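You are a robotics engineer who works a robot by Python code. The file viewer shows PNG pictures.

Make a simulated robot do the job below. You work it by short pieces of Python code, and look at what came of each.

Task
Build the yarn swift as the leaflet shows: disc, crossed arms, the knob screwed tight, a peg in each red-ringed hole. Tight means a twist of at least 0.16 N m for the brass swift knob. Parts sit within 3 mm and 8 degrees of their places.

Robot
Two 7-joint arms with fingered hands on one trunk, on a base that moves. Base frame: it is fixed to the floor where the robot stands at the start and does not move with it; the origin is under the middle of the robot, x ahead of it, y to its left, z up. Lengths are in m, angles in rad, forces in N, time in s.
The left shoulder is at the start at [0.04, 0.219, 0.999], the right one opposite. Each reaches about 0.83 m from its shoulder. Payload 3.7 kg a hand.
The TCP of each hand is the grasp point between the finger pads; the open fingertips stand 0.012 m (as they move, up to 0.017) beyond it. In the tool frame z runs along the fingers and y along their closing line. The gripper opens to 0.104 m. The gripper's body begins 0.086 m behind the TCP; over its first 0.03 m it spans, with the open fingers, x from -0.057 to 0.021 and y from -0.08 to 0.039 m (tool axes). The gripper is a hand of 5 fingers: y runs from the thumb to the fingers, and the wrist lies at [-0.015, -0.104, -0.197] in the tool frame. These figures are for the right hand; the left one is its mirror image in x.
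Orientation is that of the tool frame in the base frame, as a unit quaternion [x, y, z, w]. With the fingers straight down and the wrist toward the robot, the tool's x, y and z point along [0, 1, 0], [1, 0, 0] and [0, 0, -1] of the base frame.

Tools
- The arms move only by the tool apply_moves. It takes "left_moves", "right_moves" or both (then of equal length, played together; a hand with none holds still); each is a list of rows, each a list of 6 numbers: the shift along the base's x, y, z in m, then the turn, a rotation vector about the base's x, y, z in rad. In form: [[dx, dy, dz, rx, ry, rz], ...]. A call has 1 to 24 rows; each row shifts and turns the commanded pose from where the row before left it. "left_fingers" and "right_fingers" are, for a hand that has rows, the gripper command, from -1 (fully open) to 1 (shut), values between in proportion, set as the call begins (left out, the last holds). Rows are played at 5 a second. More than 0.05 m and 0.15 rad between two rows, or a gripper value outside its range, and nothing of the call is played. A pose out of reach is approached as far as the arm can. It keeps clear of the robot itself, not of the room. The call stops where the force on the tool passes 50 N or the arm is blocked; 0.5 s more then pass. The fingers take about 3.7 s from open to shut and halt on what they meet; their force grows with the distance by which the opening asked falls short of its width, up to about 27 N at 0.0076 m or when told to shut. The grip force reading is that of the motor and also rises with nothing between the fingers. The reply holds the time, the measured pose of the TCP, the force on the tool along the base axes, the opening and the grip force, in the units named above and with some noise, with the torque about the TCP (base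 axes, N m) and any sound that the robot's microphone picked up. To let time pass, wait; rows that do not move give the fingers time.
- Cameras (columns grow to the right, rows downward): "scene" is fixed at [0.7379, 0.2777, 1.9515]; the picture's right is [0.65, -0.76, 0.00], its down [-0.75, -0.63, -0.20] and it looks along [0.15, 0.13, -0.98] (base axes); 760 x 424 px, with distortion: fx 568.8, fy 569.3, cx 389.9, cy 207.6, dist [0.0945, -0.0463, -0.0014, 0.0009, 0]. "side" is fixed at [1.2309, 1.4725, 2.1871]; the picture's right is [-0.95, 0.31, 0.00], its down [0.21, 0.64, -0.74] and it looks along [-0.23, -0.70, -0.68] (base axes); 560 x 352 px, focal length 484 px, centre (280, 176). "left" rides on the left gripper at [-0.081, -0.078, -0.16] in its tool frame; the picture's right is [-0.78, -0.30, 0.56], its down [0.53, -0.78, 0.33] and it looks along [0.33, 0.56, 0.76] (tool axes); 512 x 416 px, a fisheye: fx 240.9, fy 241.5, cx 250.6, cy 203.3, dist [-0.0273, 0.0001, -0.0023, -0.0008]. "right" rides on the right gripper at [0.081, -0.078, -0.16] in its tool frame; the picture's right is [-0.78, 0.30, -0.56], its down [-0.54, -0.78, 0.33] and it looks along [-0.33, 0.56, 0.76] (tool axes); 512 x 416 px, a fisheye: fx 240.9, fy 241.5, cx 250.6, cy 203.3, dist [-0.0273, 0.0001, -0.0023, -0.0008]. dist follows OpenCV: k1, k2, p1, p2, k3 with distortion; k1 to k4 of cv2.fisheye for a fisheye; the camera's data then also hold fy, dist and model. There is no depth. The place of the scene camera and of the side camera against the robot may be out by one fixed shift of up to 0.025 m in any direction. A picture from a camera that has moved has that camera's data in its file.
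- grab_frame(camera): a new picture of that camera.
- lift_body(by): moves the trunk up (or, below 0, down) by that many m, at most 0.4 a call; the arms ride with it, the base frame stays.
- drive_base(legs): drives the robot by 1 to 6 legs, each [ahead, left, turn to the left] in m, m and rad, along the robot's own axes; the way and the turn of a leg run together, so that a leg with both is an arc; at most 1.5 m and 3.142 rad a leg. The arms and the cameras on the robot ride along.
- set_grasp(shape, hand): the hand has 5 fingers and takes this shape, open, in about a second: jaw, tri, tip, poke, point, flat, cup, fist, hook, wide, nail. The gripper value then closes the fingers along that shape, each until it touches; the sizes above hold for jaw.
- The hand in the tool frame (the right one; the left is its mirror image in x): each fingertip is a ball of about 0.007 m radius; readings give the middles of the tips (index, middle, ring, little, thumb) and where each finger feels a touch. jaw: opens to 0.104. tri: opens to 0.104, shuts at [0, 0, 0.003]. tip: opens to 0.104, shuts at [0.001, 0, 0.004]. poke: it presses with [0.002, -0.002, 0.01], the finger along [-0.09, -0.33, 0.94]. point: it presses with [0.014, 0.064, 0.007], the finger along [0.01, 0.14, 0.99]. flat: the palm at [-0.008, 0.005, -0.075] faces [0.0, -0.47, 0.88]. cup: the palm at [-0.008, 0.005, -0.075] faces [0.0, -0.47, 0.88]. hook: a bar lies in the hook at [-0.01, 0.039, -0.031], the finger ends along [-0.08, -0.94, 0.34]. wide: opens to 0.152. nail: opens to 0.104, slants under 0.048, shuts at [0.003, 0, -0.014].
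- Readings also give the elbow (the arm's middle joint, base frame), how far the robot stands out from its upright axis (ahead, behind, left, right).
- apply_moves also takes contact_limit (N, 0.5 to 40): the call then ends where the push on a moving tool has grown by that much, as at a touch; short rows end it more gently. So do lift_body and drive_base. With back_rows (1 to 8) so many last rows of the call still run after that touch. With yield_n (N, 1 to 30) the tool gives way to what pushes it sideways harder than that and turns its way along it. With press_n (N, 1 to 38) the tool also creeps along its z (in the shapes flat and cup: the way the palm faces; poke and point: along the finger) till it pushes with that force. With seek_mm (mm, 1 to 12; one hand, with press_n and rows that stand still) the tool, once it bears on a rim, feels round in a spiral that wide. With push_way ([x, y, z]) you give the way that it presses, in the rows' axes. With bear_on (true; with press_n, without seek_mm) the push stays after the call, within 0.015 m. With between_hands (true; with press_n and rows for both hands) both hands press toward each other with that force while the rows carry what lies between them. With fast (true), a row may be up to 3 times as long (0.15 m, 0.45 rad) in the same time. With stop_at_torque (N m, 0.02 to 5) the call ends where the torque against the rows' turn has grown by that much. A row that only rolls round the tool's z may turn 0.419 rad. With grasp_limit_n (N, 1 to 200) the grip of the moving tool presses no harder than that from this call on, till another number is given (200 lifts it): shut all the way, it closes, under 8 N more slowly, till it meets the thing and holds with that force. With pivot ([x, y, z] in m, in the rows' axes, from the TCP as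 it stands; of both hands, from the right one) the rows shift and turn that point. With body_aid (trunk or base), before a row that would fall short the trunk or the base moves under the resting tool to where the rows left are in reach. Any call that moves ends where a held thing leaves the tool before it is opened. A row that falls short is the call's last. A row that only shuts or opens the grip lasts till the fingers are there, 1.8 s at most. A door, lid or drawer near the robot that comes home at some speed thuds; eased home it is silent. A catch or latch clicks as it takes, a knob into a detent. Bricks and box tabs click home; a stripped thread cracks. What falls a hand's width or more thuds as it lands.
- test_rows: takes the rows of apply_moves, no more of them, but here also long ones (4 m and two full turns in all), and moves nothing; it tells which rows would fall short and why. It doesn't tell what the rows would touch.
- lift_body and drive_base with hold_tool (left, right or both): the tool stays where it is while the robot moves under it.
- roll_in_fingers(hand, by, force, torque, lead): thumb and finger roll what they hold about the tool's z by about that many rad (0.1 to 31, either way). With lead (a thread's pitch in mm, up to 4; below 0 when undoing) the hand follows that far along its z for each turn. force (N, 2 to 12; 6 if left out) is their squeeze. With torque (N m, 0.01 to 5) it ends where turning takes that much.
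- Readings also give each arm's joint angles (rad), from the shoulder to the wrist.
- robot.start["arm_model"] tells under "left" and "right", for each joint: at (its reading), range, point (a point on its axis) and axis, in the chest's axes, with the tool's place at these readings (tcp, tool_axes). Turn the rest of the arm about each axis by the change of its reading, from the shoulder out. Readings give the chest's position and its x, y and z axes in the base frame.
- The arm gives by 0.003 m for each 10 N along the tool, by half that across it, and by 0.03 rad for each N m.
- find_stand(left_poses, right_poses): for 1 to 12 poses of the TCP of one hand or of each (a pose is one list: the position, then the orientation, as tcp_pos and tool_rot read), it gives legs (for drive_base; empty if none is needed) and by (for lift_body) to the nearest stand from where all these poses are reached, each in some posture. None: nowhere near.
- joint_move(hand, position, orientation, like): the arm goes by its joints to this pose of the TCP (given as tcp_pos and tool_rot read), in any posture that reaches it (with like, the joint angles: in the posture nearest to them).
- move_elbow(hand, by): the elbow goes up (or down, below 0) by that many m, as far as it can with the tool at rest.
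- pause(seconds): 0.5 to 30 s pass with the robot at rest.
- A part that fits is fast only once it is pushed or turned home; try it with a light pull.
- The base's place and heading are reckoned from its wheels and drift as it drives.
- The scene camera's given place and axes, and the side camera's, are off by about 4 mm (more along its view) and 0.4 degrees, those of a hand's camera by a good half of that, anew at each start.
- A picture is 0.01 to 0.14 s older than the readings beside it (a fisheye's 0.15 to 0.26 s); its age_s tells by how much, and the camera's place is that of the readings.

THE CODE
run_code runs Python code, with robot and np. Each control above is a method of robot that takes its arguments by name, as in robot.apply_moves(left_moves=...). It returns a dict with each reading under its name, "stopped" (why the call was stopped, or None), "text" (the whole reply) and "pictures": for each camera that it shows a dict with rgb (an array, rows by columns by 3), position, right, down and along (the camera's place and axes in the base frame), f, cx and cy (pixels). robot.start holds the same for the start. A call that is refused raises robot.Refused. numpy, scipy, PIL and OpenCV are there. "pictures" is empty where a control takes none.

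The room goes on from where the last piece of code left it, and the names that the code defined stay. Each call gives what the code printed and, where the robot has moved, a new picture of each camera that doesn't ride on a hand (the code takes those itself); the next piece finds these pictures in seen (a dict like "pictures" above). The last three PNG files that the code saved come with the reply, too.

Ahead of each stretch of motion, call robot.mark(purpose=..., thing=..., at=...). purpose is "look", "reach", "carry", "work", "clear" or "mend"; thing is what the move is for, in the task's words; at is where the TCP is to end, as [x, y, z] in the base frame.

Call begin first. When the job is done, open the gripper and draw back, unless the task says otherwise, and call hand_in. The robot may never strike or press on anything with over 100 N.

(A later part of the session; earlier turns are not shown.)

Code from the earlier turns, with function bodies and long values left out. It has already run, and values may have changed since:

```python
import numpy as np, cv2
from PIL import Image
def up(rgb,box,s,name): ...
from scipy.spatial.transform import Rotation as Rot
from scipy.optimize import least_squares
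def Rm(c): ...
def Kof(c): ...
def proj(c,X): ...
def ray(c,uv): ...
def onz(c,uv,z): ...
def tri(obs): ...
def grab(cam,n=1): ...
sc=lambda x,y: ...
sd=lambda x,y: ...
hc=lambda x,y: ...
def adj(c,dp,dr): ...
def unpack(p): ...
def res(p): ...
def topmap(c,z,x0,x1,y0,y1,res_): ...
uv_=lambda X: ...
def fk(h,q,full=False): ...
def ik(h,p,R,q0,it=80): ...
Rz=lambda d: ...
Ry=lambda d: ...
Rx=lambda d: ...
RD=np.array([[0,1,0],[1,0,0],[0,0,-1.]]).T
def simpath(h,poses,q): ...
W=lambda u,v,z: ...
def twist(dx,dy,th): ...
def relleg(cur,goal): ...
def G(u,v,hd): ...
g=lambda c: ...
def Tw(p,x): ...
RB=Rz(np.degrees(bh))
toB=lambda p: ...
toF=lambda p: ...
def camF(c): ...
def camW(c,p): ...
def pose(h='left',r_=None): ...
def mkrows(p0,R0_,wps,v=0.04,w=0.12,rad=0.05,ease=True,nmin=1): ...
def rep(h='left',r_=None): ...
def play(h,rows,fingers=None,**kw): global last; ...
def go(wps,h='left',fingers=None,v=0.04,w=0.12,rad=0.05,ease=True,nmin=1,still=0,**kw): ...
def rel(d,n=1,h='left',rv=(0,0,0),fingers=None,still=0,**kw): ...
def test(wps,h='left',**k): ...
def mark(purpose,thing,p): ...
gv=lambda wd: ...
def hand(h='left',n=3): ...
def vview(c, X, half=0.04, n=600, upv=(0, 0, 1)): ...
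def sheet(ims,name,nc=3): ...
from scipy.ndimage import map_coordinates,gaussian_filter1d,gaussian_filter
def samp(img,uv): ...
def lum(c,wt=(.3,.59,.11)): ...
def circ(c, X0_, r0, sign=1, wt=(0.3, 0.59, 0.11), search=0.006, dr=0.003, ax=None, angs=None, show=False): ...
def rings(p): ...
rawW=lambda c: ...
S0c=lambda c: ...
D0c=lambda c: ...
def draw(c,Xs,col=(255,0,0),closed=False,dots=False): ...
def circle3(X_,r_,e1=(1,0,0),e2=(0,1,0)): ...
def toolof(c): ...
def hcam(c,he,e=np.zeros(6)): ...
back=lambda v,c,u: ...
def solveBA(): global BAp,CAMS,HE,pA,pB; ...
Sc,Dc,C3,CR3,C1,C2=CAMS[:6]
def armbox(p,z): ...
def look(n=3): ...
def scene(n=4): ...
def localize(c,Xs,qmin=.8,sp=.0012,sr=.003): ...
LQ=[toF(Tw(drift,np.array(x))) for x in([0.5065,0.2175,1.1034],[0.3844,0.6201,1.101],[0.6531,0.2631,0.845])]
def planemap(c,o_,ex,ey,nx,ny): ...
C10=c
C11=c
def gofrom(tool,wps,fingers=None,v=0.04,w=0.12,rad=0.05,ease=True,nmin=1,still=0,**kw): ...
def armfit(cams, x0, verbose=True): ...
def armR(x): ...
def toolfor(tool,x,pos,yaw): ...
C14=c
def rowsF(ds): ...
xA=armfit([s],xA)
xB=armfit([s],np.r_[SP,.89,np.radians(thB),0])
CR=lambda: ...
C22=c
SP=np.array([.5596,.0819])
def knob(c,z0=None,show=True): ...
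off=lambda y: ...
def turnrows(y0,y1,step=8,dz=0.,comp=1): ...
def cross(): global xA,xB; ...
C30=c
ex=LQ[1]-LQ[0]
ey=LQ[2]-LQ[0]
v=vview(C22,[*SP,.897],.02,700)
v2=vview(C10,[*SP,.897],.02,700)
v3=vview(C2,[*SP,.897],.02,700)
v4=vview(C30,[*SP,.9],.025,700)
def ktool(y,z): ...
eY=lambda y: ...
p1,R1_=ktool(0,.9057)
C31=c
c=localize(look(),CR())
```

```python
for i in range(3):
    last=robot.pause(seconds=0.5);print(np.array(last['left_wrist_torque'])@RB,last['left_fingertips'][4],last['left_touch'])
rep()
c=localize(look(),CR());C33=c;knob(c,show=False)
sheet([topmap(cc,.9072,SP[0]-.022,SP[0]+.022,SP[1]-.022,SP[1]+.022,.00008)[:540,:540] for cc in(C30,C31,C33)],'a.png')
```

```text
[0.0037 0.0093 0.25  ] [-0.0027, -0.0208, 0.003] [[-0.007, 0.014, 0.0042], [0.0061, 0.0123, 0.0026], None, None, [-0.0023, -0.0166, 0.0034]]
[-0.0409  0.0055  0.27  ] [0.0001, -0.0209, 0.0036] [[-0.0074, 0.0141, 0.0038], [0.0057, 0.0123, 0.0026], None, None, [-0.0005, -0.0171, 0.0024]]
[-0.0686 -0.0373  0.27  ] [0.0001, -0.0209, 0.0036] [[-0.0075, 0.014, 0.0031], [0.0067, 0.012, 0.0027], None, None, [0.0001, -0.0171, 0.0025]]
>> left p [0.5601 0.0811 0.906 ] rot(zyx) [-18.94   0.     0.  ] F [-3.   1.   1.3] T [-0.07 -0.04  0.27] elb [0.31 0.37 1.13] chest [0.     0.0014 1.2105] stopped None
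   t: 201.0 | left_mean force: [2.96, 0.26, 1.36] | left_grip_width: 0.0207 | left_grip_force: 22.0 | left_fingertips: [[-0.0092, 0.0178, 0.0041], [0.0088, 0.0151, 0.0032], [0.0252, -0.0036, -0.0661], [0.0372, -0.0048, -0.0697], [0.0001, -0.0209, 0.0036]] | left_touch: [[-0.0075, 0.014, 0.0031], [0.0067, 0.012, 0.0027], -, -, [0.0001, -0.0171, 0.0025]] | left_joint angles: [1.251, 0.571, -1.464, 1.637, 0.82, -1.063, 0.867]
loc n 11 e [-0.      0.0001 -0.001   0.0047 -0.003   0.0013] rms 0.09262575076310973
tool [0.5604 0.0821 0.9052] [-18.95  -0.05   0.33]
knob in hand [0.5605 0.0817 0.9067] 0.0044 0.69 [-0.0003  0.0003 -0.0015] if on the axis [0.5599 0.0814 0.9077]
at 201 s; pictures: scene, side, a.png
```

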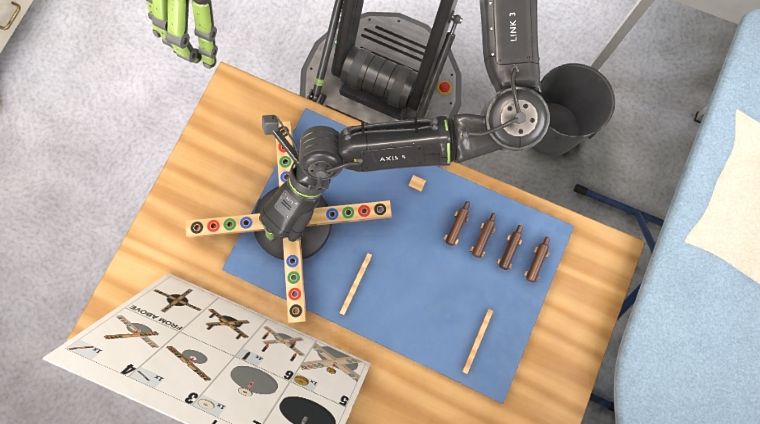

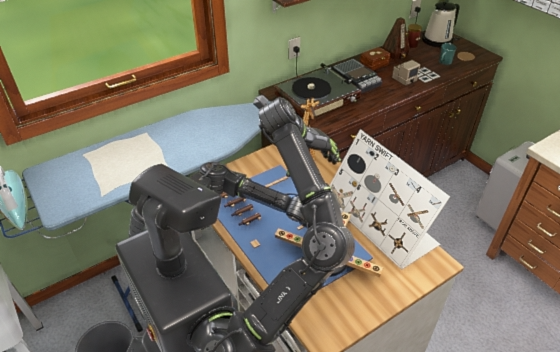

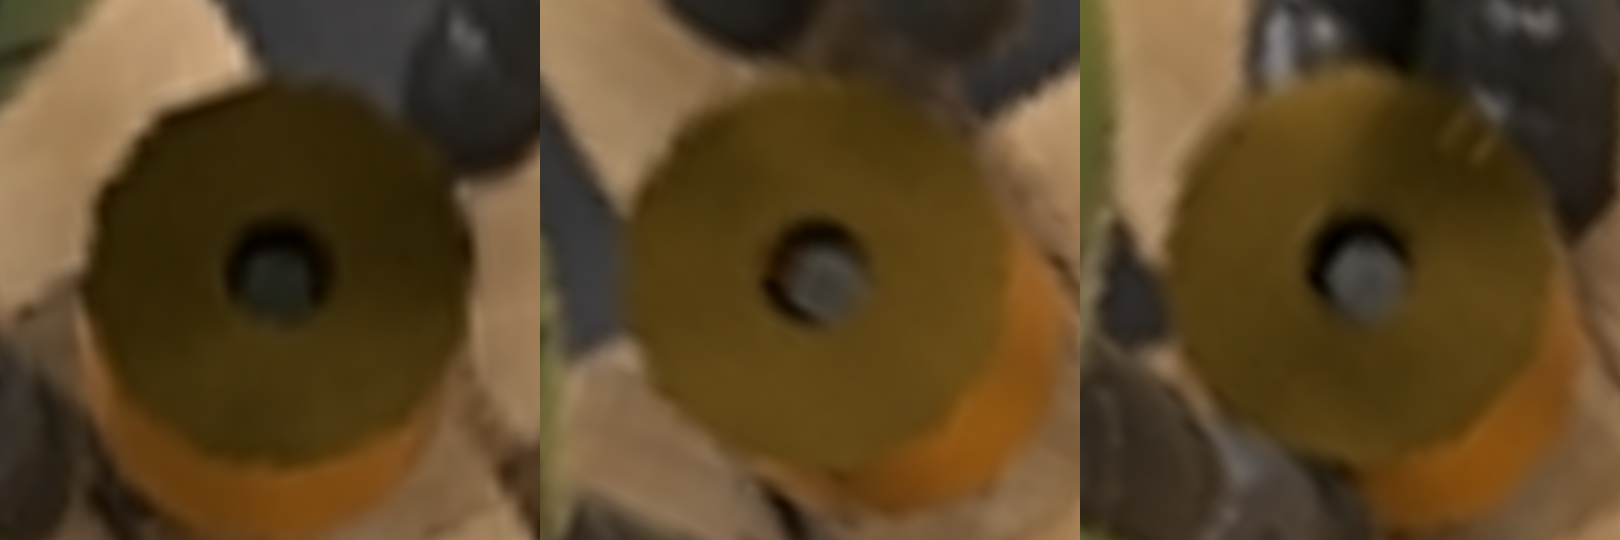

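```python
s=scene(6);SPg=s
Image.fromarray(np.vstack([topmap(cc,0.858,0.375,0.495,0.35,0.57,0.00015) for cc in(s,C11)])).save('a.png')
sheet([vview(C11,[.435,.43,.857],.06,750),vview(C11,[.435,.53,.857],.06,750),vview(CR3,[.435,.4,.857],.06,750),vview(CAMS[6],[.435,.4,.857],.06,750)],'b.png',2)
```

```text
at 201 s; pictures: a.png, b.png
```

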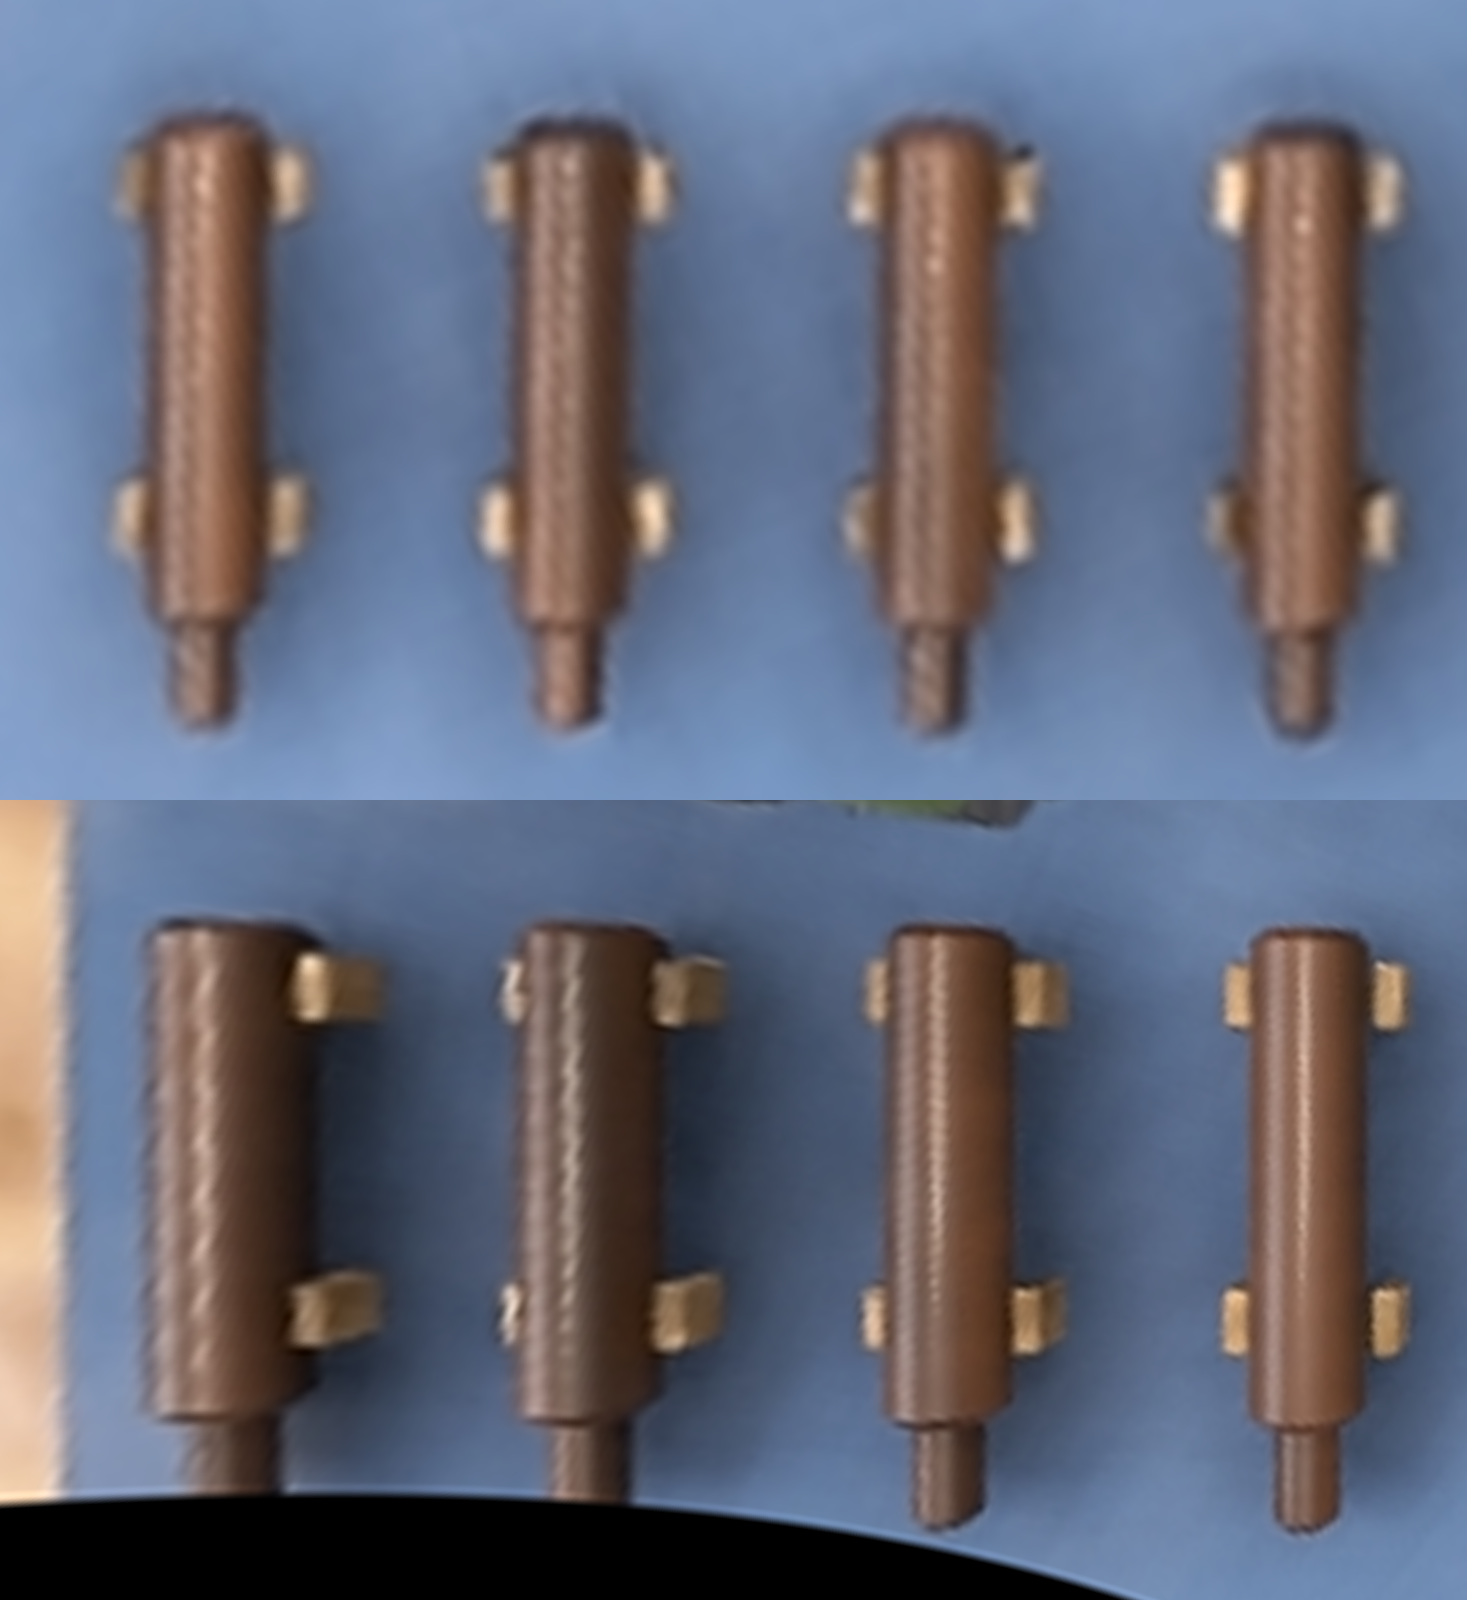

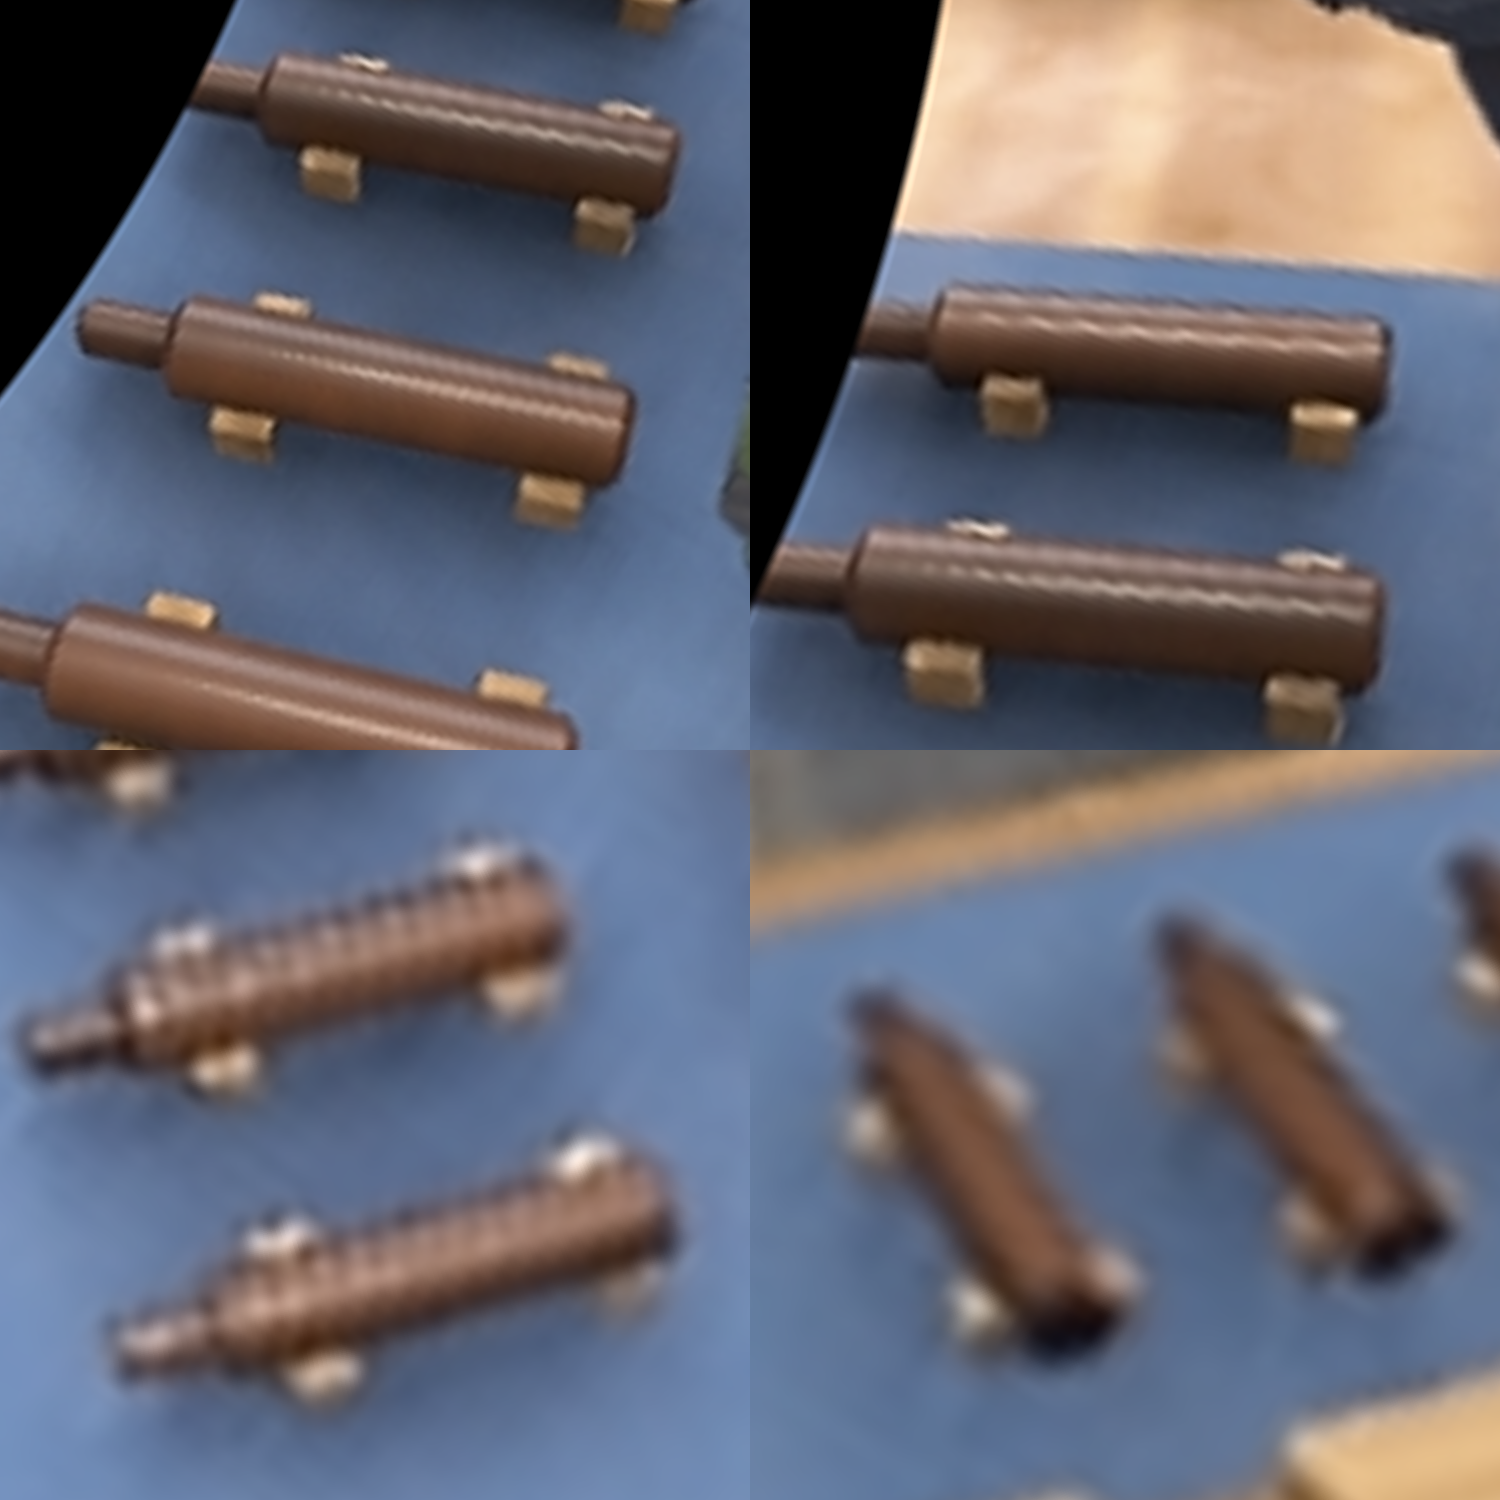

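```python
PHI=15.
RP=Ry(PHI)@Rz(90)@RD
PY=[.3744,.4293,.4842,.5392];PX=[.4465,.4468,.4471,.4475]
Rpl=lambda psi:Rz(psi)@Ry(PHI-90)@Rz(90)@RD
def hole(n):return rings((xA if n[0]=='A' else xB)[:4])[6 if n[1]=='+' else 1]
p,R=pose()
wp=[(p+[0,0,.045],R),([PX[0],PY[0],.95],RP),([PX[0],PY[0],.863],RP)]
test(wp)
for psi in(-25,-115):
    h_=hole('A-');test(wp+[([PX[0],PY[0],.95],RP),(np.r_[h_[:2],.99],Rpl(psi)),(np.r_[h_[:2],.93],Rpl(psi))],v=.15,w=.35)
ch=toF(last['chest position'])
lp=[('up',wp[0][0]-ch,R)]
for i,(n,psi) in enumerate([('A-',-30),('B+',-60),('B-',-80),('A+',-95)]):
    lp+=[('peg',np.array([PX[i],PY[i],.863])-ch,RP),('lift',np.array([PX[i],PY[i],.93])-ch,RP),(n,np.r_[hole(n)[:2],.935]-ch,Rpl(psi))]
for o_ in simpath('left',lp,last['left_joint angles']):print(*o_)
```

```text
13 every row is in reach
left fingertips at the last pose, as now bent (base frame): [[1.017, 0.296, 0.856], [1.032, 0.305, 0.862], [1.023, 0.322, 0.933], [1.032, 0.327, 0.94], [1.011, 0.336, 0.86]]
13 every row is in reach
left fingertips at the last pose, as now bent (base frame): [[0.687, 0.615, 0.937], [0.693, 0.617, 0.92], [0.765, 0.632, 0.923], [0.772, 0.632, 0.912], [0.693, 0.653, 0.929]]
15 left hand would fall short: row 15 (row 15: the arm is stretched; short by 0.016 m and 0.035 rad; the last pose is in reach with the trunk moved by -0.05 m; with body_aid the robot looks for a place from which the rows are in reach)
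left fingertips at the last pose, as now bent (base frame): [[0.677, 0.64, 0.937], [0.68, 0.634, 0.92], [0.694, 0.562, 0.923], [0.695, 0.555, 0.912], [0.716, 0.634, 0.929]]
up 0.0 0.85 [ 1.31  0.58 -1.41  1.66  0.89 -1.14  0.83] [ 0.31  0.37 -0.07]
peg 0.0 0.2 [ 1.39  0.81 -1.81  1.51  1.14 -1.81  2.23] [ 0.27  0.43 -0.04]
lift 0.0 0.14 [ 1.61  0.84 -1.92  1.59  1.27 -1.87  2.23] [0.26 0.44 0.  ]
A- 0.0 0.29 [ 0.49 -0.11 -0.78  1.31 -0.93 -1.    2.64] [ 0.2   0.17 -0.27]
peg 0.0 0.21 [ 0.6  -0.07  0.44  1.46 -1.02 -1.8   0.79] [ 0.23  0.2  -0.25]
lift 0.0 0.21 [ 0.77 -0.2   0.6   1.54 -1.27 -1.75  0.58] [ 0.27  0.17 -0.21]
B+ 0.0 0.63 [ 0.48  0.22 -0.16  1.27  0.98 -0.47  0.7 ] [ 0.2   0.29 -0.26]
peg 0.0 0.02 [ 0.7   0.82 -0.66  1.37  0.39 -1.99  1.6 ] [ 0.2   0.44 -0.16]
lift 0.004 0.0 [ 1.05  1.   -1.08  1.46  0.74 -2.01  1.75] [ 0.21  0.47 -0.08]
B- 0.0 0.49 [ 0.22  0.67 -0.79  2.02  0.14 -0.33  1.9 ] [ 0.11  0.4  -0.25]
peg 0.0 0.23 [ 0.94  0.99 -1.07  1.25  0.68 -1.77  1.67] [ 0.2   0.47 -0.1 ]
lift 0.0 0.16 [ 1.19  1.07 -1.3   1.34  0.83 -1.85  1.68] [ 0.2   0.49 -0.05]
A+ 0.0 0.71 [ 0.24  0.79 -0.32  1.5   2.15 -0.83 -0.02] [ 0.11  0.44 -0.21]
at 201 s; pictures: scene, side
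```

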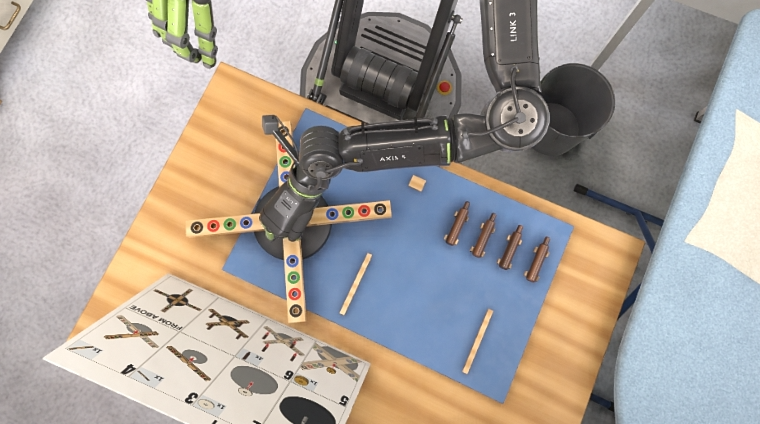

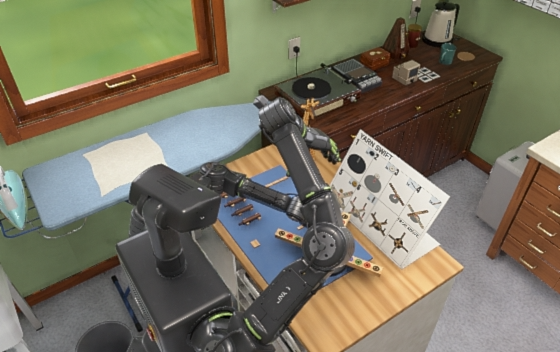

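```python
p,R=pose();mark('clear','brass swift knob',p+[0,0,.04])
rel([0,0,0],1,fingers=gv(0.046))
gP=np.array([PX[0],PY[0],.863]);mark('reach','peg',gP)
p,R=pose()
go([(p+[0,0,.042],R),([PX[0],PY[0],.94],RP),([PX[0],PY[0],.89],RP)],v=.035,w=.125,rad=.03,fingers=gv(0.040),still=1)
s=cross();c=localize(look(),CR());C34=c;p,R=c['tool'];print(p,Rot.from_matrix(R@RP.T).as_rotvec())
up(c['rgb'],(0,0,512,416),2.5,'a.png')
```

```text
>> left p [0.5603 0.081  0.9062] rot(zyx) [-19.75   0.08   0.08] F [-0.1 -0.2  0.5] T [ 0.01 -0.03 -0.01] elb [0.3  0.37 1.13] chest [0.0027 0.0021 1.2085] stopped None
   t: 202.5 | left_mean force: [0.71, -0.09, 0.46] | left_grip_width: 0.0457 | left_grip_force: 0.0 | left_fingertips: [[-0.0087, 0.0313, 0.0041], [0.0087, 0.0305, 0.0036], [0.0251, -0.0058, -0.0573], [0.037, -0.0097, -0.0631], [0.0, -0.0309, 0.0033]] | left_touch: [[-0.0136, 0.0322, 0.0116], -, -, -, -] | left_joint angles: [1.253, 0.574, -1.464, 1.639, 0.827, -1.058, 0.857] | left joints allow a turn about the tool's z of: [1.92, -2.269]
>> left p [0.445  0.3735 0.8896] rot(zyx) [90.18  0.01 15.11] F [ 0.2 -0.2  0.7] T [0.   0.   0.02] elb [0.27 0.44 1.19] chest [0.0028 0.0031 1.2057] stopped None
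   t: 207.3 | left_grip_width: 0.0386 | left_grip_force: 0.0 | left_fingertips: [[-0.0062, 0.0263, 0.0039], [0.0096, 0.0268, 0.004], [0.0251, -0.0069, -0.0562], [0.0359, -0.0083, -0.0618], [0.0005, -0.028, 0.0027]] | left_joint angles: [1.52, 0.836, -1.892, 1.578, 1.223, -1.834, 2.26] | left joints allow a turn about the tool's z of: [4.538, -1.222]
arm [0.5595 0.0817 0.8904] [30.1359  0.1355] [(0, 0), (0, 1), (0, 2), (0, 3), (0, 4), (0, 5), (0, 6)] rms 0.02227402102349377
arm [0.5596 0.0819 0.89  ] [-59.7225  -0.3383] [(0, 0), (0, 1), (0, 2), (0, 3), (0, 4), (0, 5), (0, 6), (0, 7)] rms 0.03745595926253728
Traceback (most recent call last):
  File "code51", line 7, in <module>
    s=cross();c=localize(look(),CR());C34=c;p,R=c['tool'];print(p,Rot.from_matrix(R@RP.T).as_rotvec())
                ~~~~~~~~^^^^^^^^^^^^^
  File "code18", line 10, in localize
    o=least_squares(lambda e:np.r_[e[:3]/sp,e[3:]/sr,(proj(hcam(c['raw'],HE,e),Xo)-uo).ravel()/.2],np.zeros(6),x_scale=.001,loss='soft_l1',f_scale=2)
  File "code18", line 10, in <lambda>
    o=least_squares(lambda e:np.r_[e[:3]/sp,e[3:]/sr,(proj(hcam(c['raw'],HE,e),Xo)-uo).ravel()/.2],np.zeros(6),x_scale=.001,loss='soft_l1',f_scale=2)
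                                                      ~~~~^^^^^^^^^^^^^^^^^^^^^^^^
  File "code3", line 9, in proj
    X=np.atleast_2d(np.array(X,float)); p=(X-c['position'])@Rm(c).T
                                           ~^~~~~~~~~~~~~~
ValueError: operands could not be broadcast together with shapes (1,0) (3,)
at 207 s; pictures: scene, side
```

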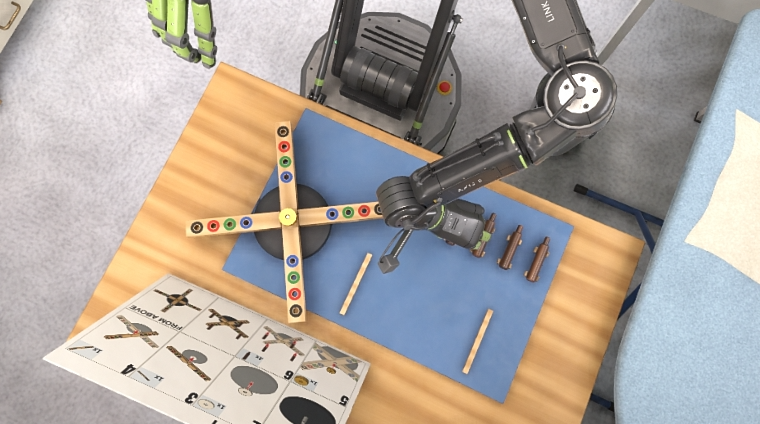

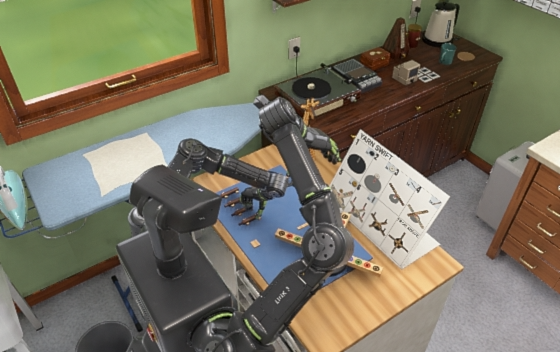

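```python
c=look();C34=c;up(c['rgb'],(0,0,512,416),2.5,'a.png')
PT0=[np.array([x,y,.8548]) for x,y in zip([.4765,.4768,.4771,.4775],PY)];PD=np.array([-1,.005,0.]);PD/=np.linalg.norm(PD)
def perp(d):
    a=np.cross(d,[0.3,0.5,.8]);a/=np.linalg.norm(a);return a,np.cross(d,a)
def drawpeg(v,top,d,col=(255,0,0)):
    e1,e2=perp(d)
    for s_,r_ in[(0,.0078),(.0015,.009),(.075,.009),(.090,.0045)]:draw(v,circle3(top+s_*d,r_,e1,e2),col)
    n=np.cross(d,top-v['position']);n/=np.linalg.norm(n)
    for sg in(1,-1):
        draw(v,[top+sg*.009*n,top+.075*d+sg*.009*n],col);draw(v,[top+.075*d+sg*.0049*n,top+.09*d+sg*.0049*n],col)
v=vview(c,[.445,.41,.86],.08,1100)
for t in PT0:drawpeg(v,t,PD)
sheet([v],'b.png')
```

```text
at 207 s; pictures: a.png, b.png
```

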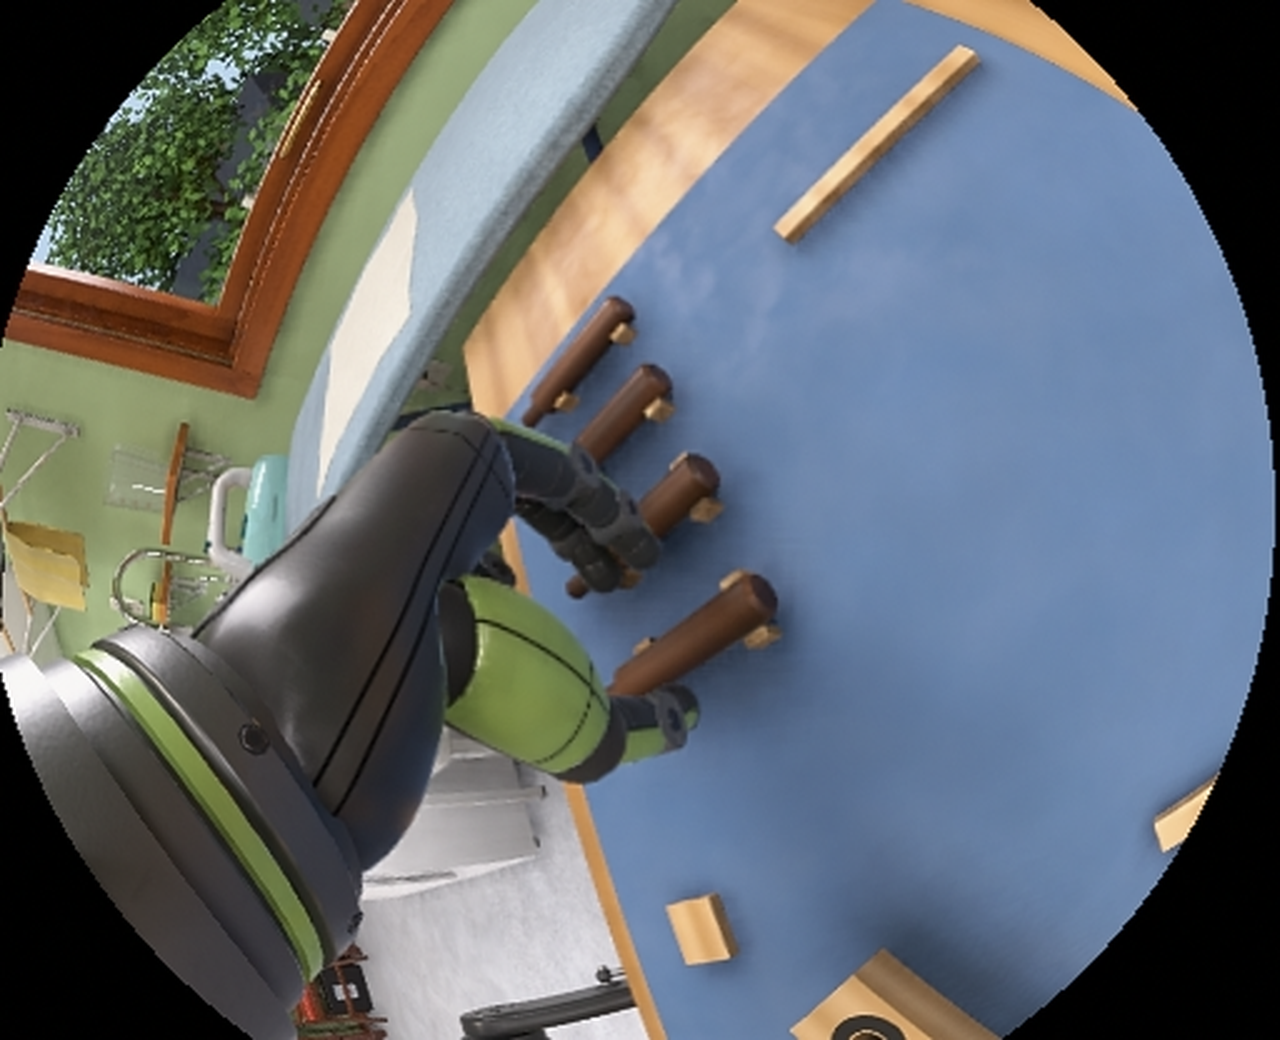

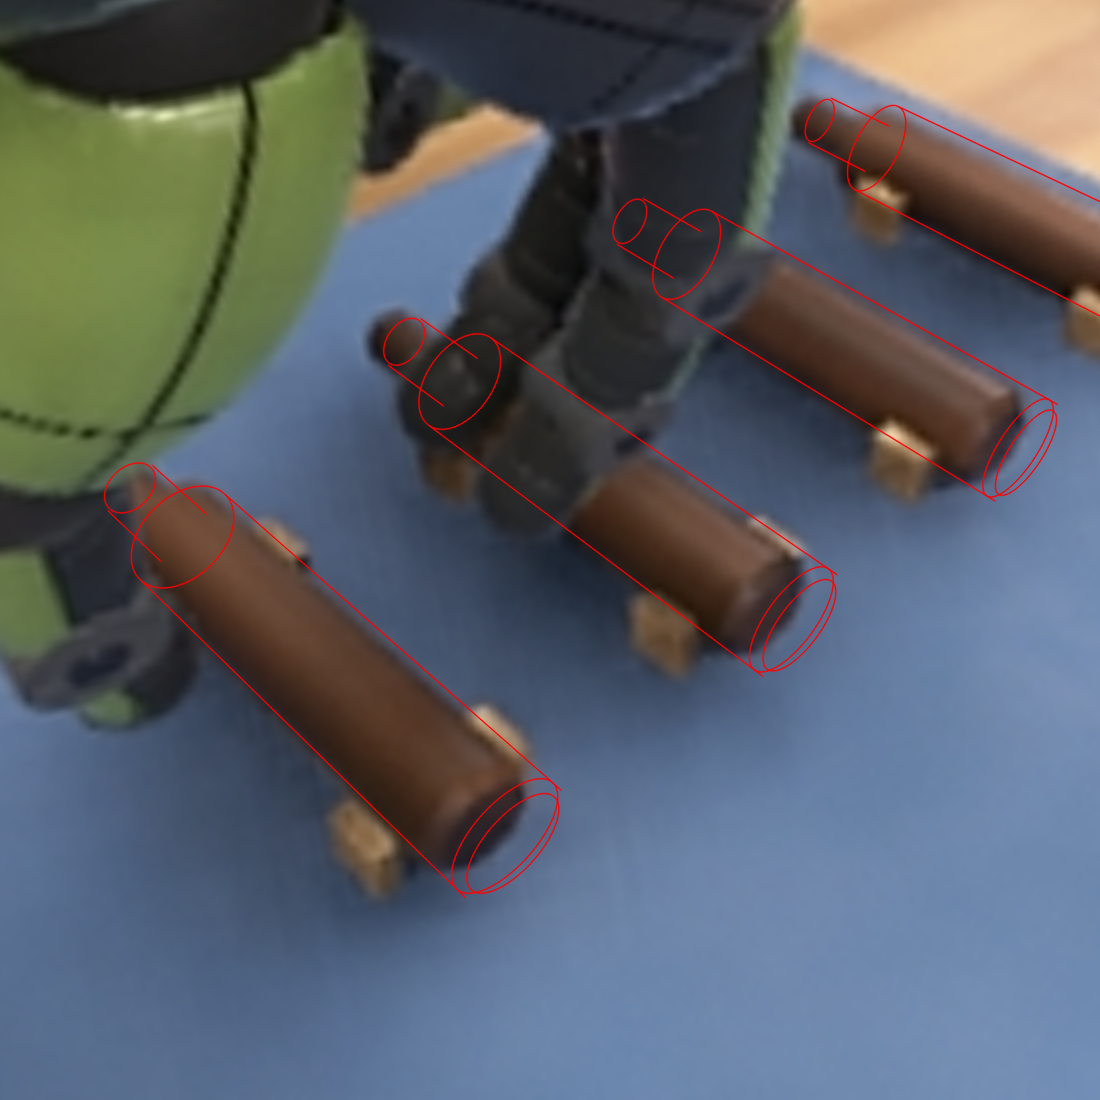

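```python
from scipy.spatial import ConvexHull
DIM=np.array([.0085,.075,.0048,.090])
def pegpts(dim):
    r_,L_,rt,Lt=dim;a=np.linspace(0,2*np.pi,72,endpoint=False)
    ring=lambda s_,rr:np.c_[np.full(72,s_),rr*np.cos(a),rr*np.sin(a)]
    return np.r_[ring(0,r_-.0015),ring(.0015,r_),ring(L_-.0012,r_),ring(L_,r_-.0012)],np.r_[ring(L_,rt),ring(Lt-.0012,rt),ring(Lt,rt-.0012)]
def pegproj(c,top,d,dim):
    e1,e2=perp(d);M=np.array([d,e1,e2]);return [proj(c,top+q@M) for q in pegpts(dim)]
def sdist(uv,pts_):
    eq=ConvexHull(uv).equations;return (pts_@eq[:,:2].T+eq[:,2]).max(1)
def ispeg(col):
    r_,g_,b_=col[...,0],col[...,1],col[...,2];return (r_>g_*1.16)&(r_>b_*1.08)&(g_<135)&(r_>25)&~((g_>b_*1.45)&(r_<g_*1.45))
def pegedges(c,top,d,dim=None,rng=3.):
    dim=DIM if dim is None else dim;uvs=pegproj(c,top,d,dim);img=c['rgb'].astype(float);out=[]
    for k,uv in enumerate(uvs):
        hv=uv[ConvexHull(uv).vertices];hv=np.r_[hv,hv[:1]];cl=np.r_[0,np.cumsum(np.linalg.norm(np.diff(hv,axis=0),axis=1))]
        at=lambda t:np.c_[np.interp(t%cl[-1],cl,hv[:,0]),np.interp(t%cl[-1],cl,hv[:,1])]
        t=np.arange(0,cl[-1],1.);q=at(t);tg=at(t+.5)-at(t-.5);n=np.c_[tg[:,1],-tg[:,0]];n/=np.linalg.norm(n,axis=1,keepdims=True)
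        m=sdist(uvs[1-k],q)>1.5;q,n=q[m],n[m];ss=np.arange(-rng-2.5,rng+2.51,.25);E=[]
        if len(q):
            pp=(q[:,None]+ss[None,:,None]*n[:,None]).reshape(-1,2)
            pr=np.stack([samp(img[...,j],pp) for j in range(3)],-1).reshape(len(q),len(ss),3)
            for i in range(len(q)):
                if np.isnan(pr[i]).any():continue
                g_=np.linalg.norm(gaussian_filter1d(pr[i],2,axis=0,order=1),axis=1);pg=ispeg(pr[i]);idx=np.arange(10,len(ss)-10)
                ok=pg[idx-8]&~pg[idx+8]&(g_[idx]>=g_[idx-1])&(g_[idx]>=g_[idx+1])
                if not ok.any():continue
                j=idx[ok][np.argmax(g_[idx][ok])]
                if np.linalg.norm(pr[i,j+6]-pr[i,j-6])<22:continue
                dj=.5*(g_[j-1]-g_[j+1])/(g_[j-1]-2*g_[j]+g_[j+1]-1e-9);E.append(q[i]+n[i]*(ss[j]+.25*dj))
        out.append(np.array(E).reshape(-1,2))
    return out
def pegres(c,top,d,E,dim=None):
    return np.concatenate([sdist(uv,e) for uv,e in zip(pegproj(c,top,d,DIM if dim is None else dim),E) if len(e)]+[np.zeros(0)])
def lay(x):
    d=np.array([-np.cos(x[3]),np.sin(x[3]),0]);n=np.array([np.sin(x[3]),np.cos(x[3]),0]);return [x[:3]+i*x[4]*n for i in range(4)],d
x=np.r_[PT0[0],.005,.055,DIM];cams=[SPg,C11,C1]
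for it in range(2):
    T_,d=lay(x);EE=[(cc,i,pegedges(cc,T_[i],d,x[5:],2)) for cc in cams for i in range(4)]
    o=least_squares(lambda y:np.concatenate([pegres(cc,lay(y)[0][i],lay(y)[1],E,y[5:]) for cc,i,E in EE]),x,x_scale=.001,loss='cauchy',f_scale=.4);x=o.x
    print(x,len(o.fun),np.median(np.abs(o.fun)))
PT0,PD=lay(x);DIM=x[5:]
def locpegs(c,ids,e0=None):
    e=np.array([.003,0,0,0,0,0.]) if e0 is None else e0
    for rng in(5,2.5,2):
        cc=hcam(c['raw'],HE,e);EE=[(i,pegedges(cc,PT0[i],PD,rng=rng)) for i in ids]
        o=least_squares(lambda y:np.r_[.3*(y[:3]-[.003,0,0])/.002,.3*y[3:]/.002,np.concatenate([pegres(hcam(c['raw'],HE,y),PT0[i],PD,E) for i,E in EE])*.5],e,x_scale=.001,loss='soft_l1',f_scale=.25);e=o.x
    print('locpegs',e,len(o.fun),np.median(np.abs(o.fun[6:]))*2);return hcam(c['raw'],HE,e)
C34=locpegs(C34,range(4));c=C34;print(c['tool'][0])
def showedges(v,c,E):
    for e in E:
        if len(e):draw(v,c['position']+np.atleast_2d(ray(c,e)),(0,255,0),dots=True)
v=vview(c,[.445,.41,.86],.08,1100)
for t in PT0:drawpeg(v,t,PD);showedges(v,c,pegedges(c,t,PD,rng=2))
sheet([v],'b.png')
```

```text
[0.4756 0.3744 0.8542 0.007  0.0548 0.0085 0.074  0.0048 0.0907] 1311 0.3581610604613559
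[0.4756 0.3744 0.8541 0.0065 0.0548 0.0085 0.074  0.0047 0.0908] 1320 0.3734487131605775
locpegs [ 0.0039  0.0006 -0.0005  0.0021 -0.0004  0.0033] 431 0.25266373102050466
[0.4485 0.375  0.8882]
at 207 s; pictures: b.png
```

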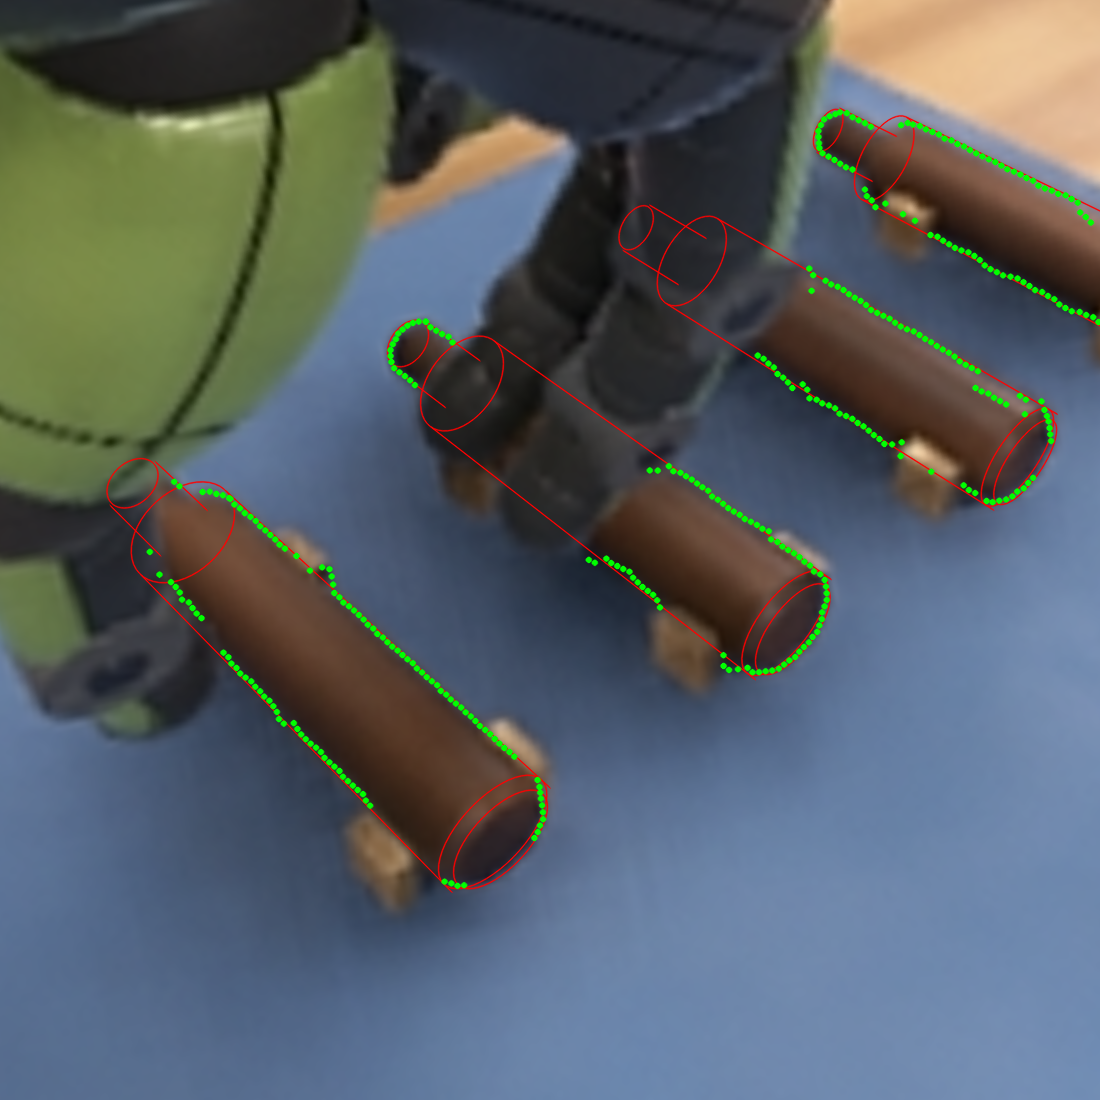

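```python
gP=np.array([.4462,.3754,.8625])
gofrom(C34['tool'],[(gP+[0,0,.012],RP),(gP,RP)],v=0.005,fingers=gv(0.030),contact_limit=3,ease=False)
c=locpegs(look(),range(4));C35=c;p,R=c['tool'];print(p,(PT0[0]-p)@R,PD@R)
v=vview(c,p,.05,900);drawpeg(v,PT0[0],PD);sheet([v],'b.png')
```

```text
>> left p [0.4426 0.3753 0.8645] rot(zyx) [90.18 -0.01 15.22] F [-0.1 -0.3 -0.5] T [ 0.03 -0.    0.  ] elb [0.27 0.44 1.18] chest [0.0029 0.0033 1.2057] stopped None
   t: 208.9 | left_grip_width: 0.0298 | left_grip_force: 0.1 | left_fingertips: [[-0.0086, 0.0221, 0.0037], [0.0091, 0.0222, 0.0039], [0.0252, -0.0075, -0.0553], [0.0375, -0.0083, -0.0619], [0.0005, -0.023, 0.004]] | left_joint angles: [1.468, 0.824, -1.897, 1.552, 1.197, -1.791, 2.274] | left joints allow a turn about the tool's z of: [4.363, -1.222]
locpegs [ 0.0036  0.0013 -0.0001 -0.0002 -0.0001  0.0017] 424 0.2623588036333331
[0.446  0.3763 0.8634] [-0.031  -0.0021  0.0012] [0.965  0.0121 0.2621]
at 209 s; pictures: scene, side, b.png
```

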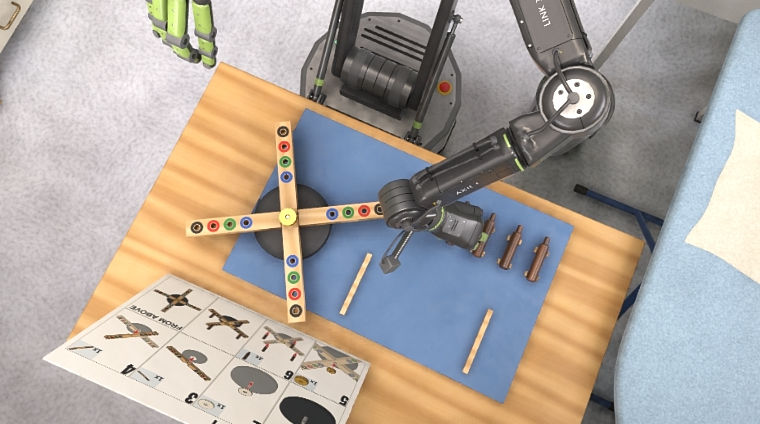

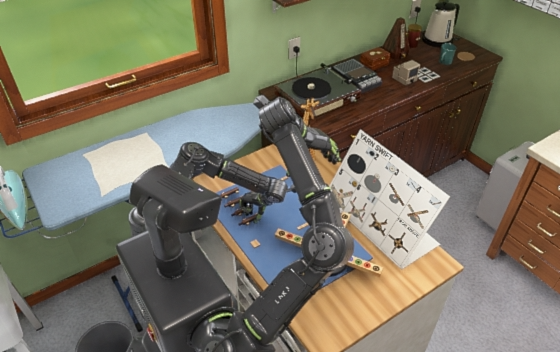

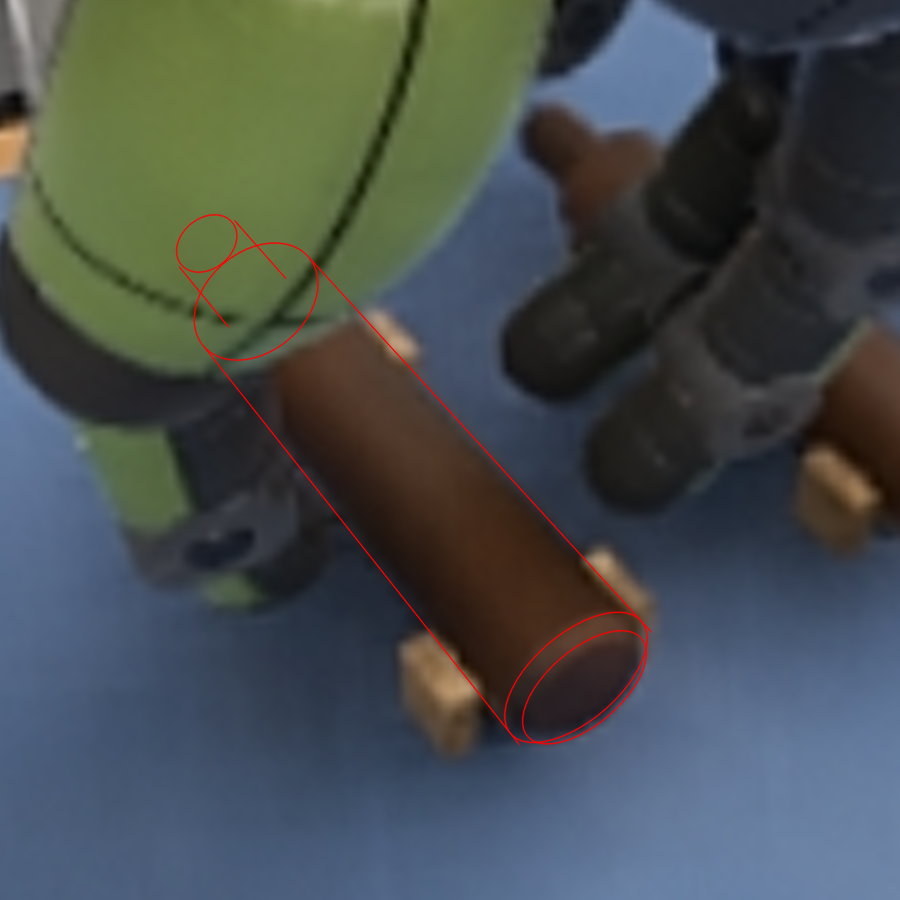

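```python
play('left',rowsF([[0.0001,-.0001,-.0007]]*6),contact_limit=2.5)
c=locpegs(look(),range(4));C35=c;p,R=c['tool'];print(p,(PT0[0]-p)@R,PD@R)
```

```text
>> left p [0.4445 0.3744 0.8618] rot(zyx) [90.18  0.01 15.11] F [-0.1  0.2  0.9] T [ 0.01 -0.02 -0.02] elb [0.27 0.44 1.18] chest [0.0029 0.003  1.2057] stopped stopped in row 4 (left hand): the force on the tool changed by as much as was asked; the commanded pose now lies on the row's line, as far along as the tool got
   t: 210.3 | left_grip_width: 0.0304 | left_grip_force: 0.1 | left_fingertips: [[-0.0072, 0.0213, 0.0043], [0.0091, 0.0222, 0.0039], [0.0252, -0.0075, -0.0553], [0.0375, -0.0083, -0.0619], [0.0005, -0.023, 0.004]] | left_touch: [[-0.0121, 0.0229, 0.0118], -, -, -, -] | left_joint angles: [1.464, 0.82, -1.897, 1.545, 1.196, -1.787, 2.272] | left joints allow a turn about the tool's z of: [4.014, -1.222] | stopped in row 4 (left hand): the force on the tool changed by as much as was asked; the commanded pose now lies on the row's line, as far along as the tool got
locpegs [ 0.0035  0.0009 -0.0012 -0.0009  0.0025  0.0011] 402 0.31351300704062623
[0.4474 0.3765 0.8616] [-0.0292 -0.0022 -0.0002] [0.9645 0.011  0.2638]
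at 210 s; pictures: scene, side
```

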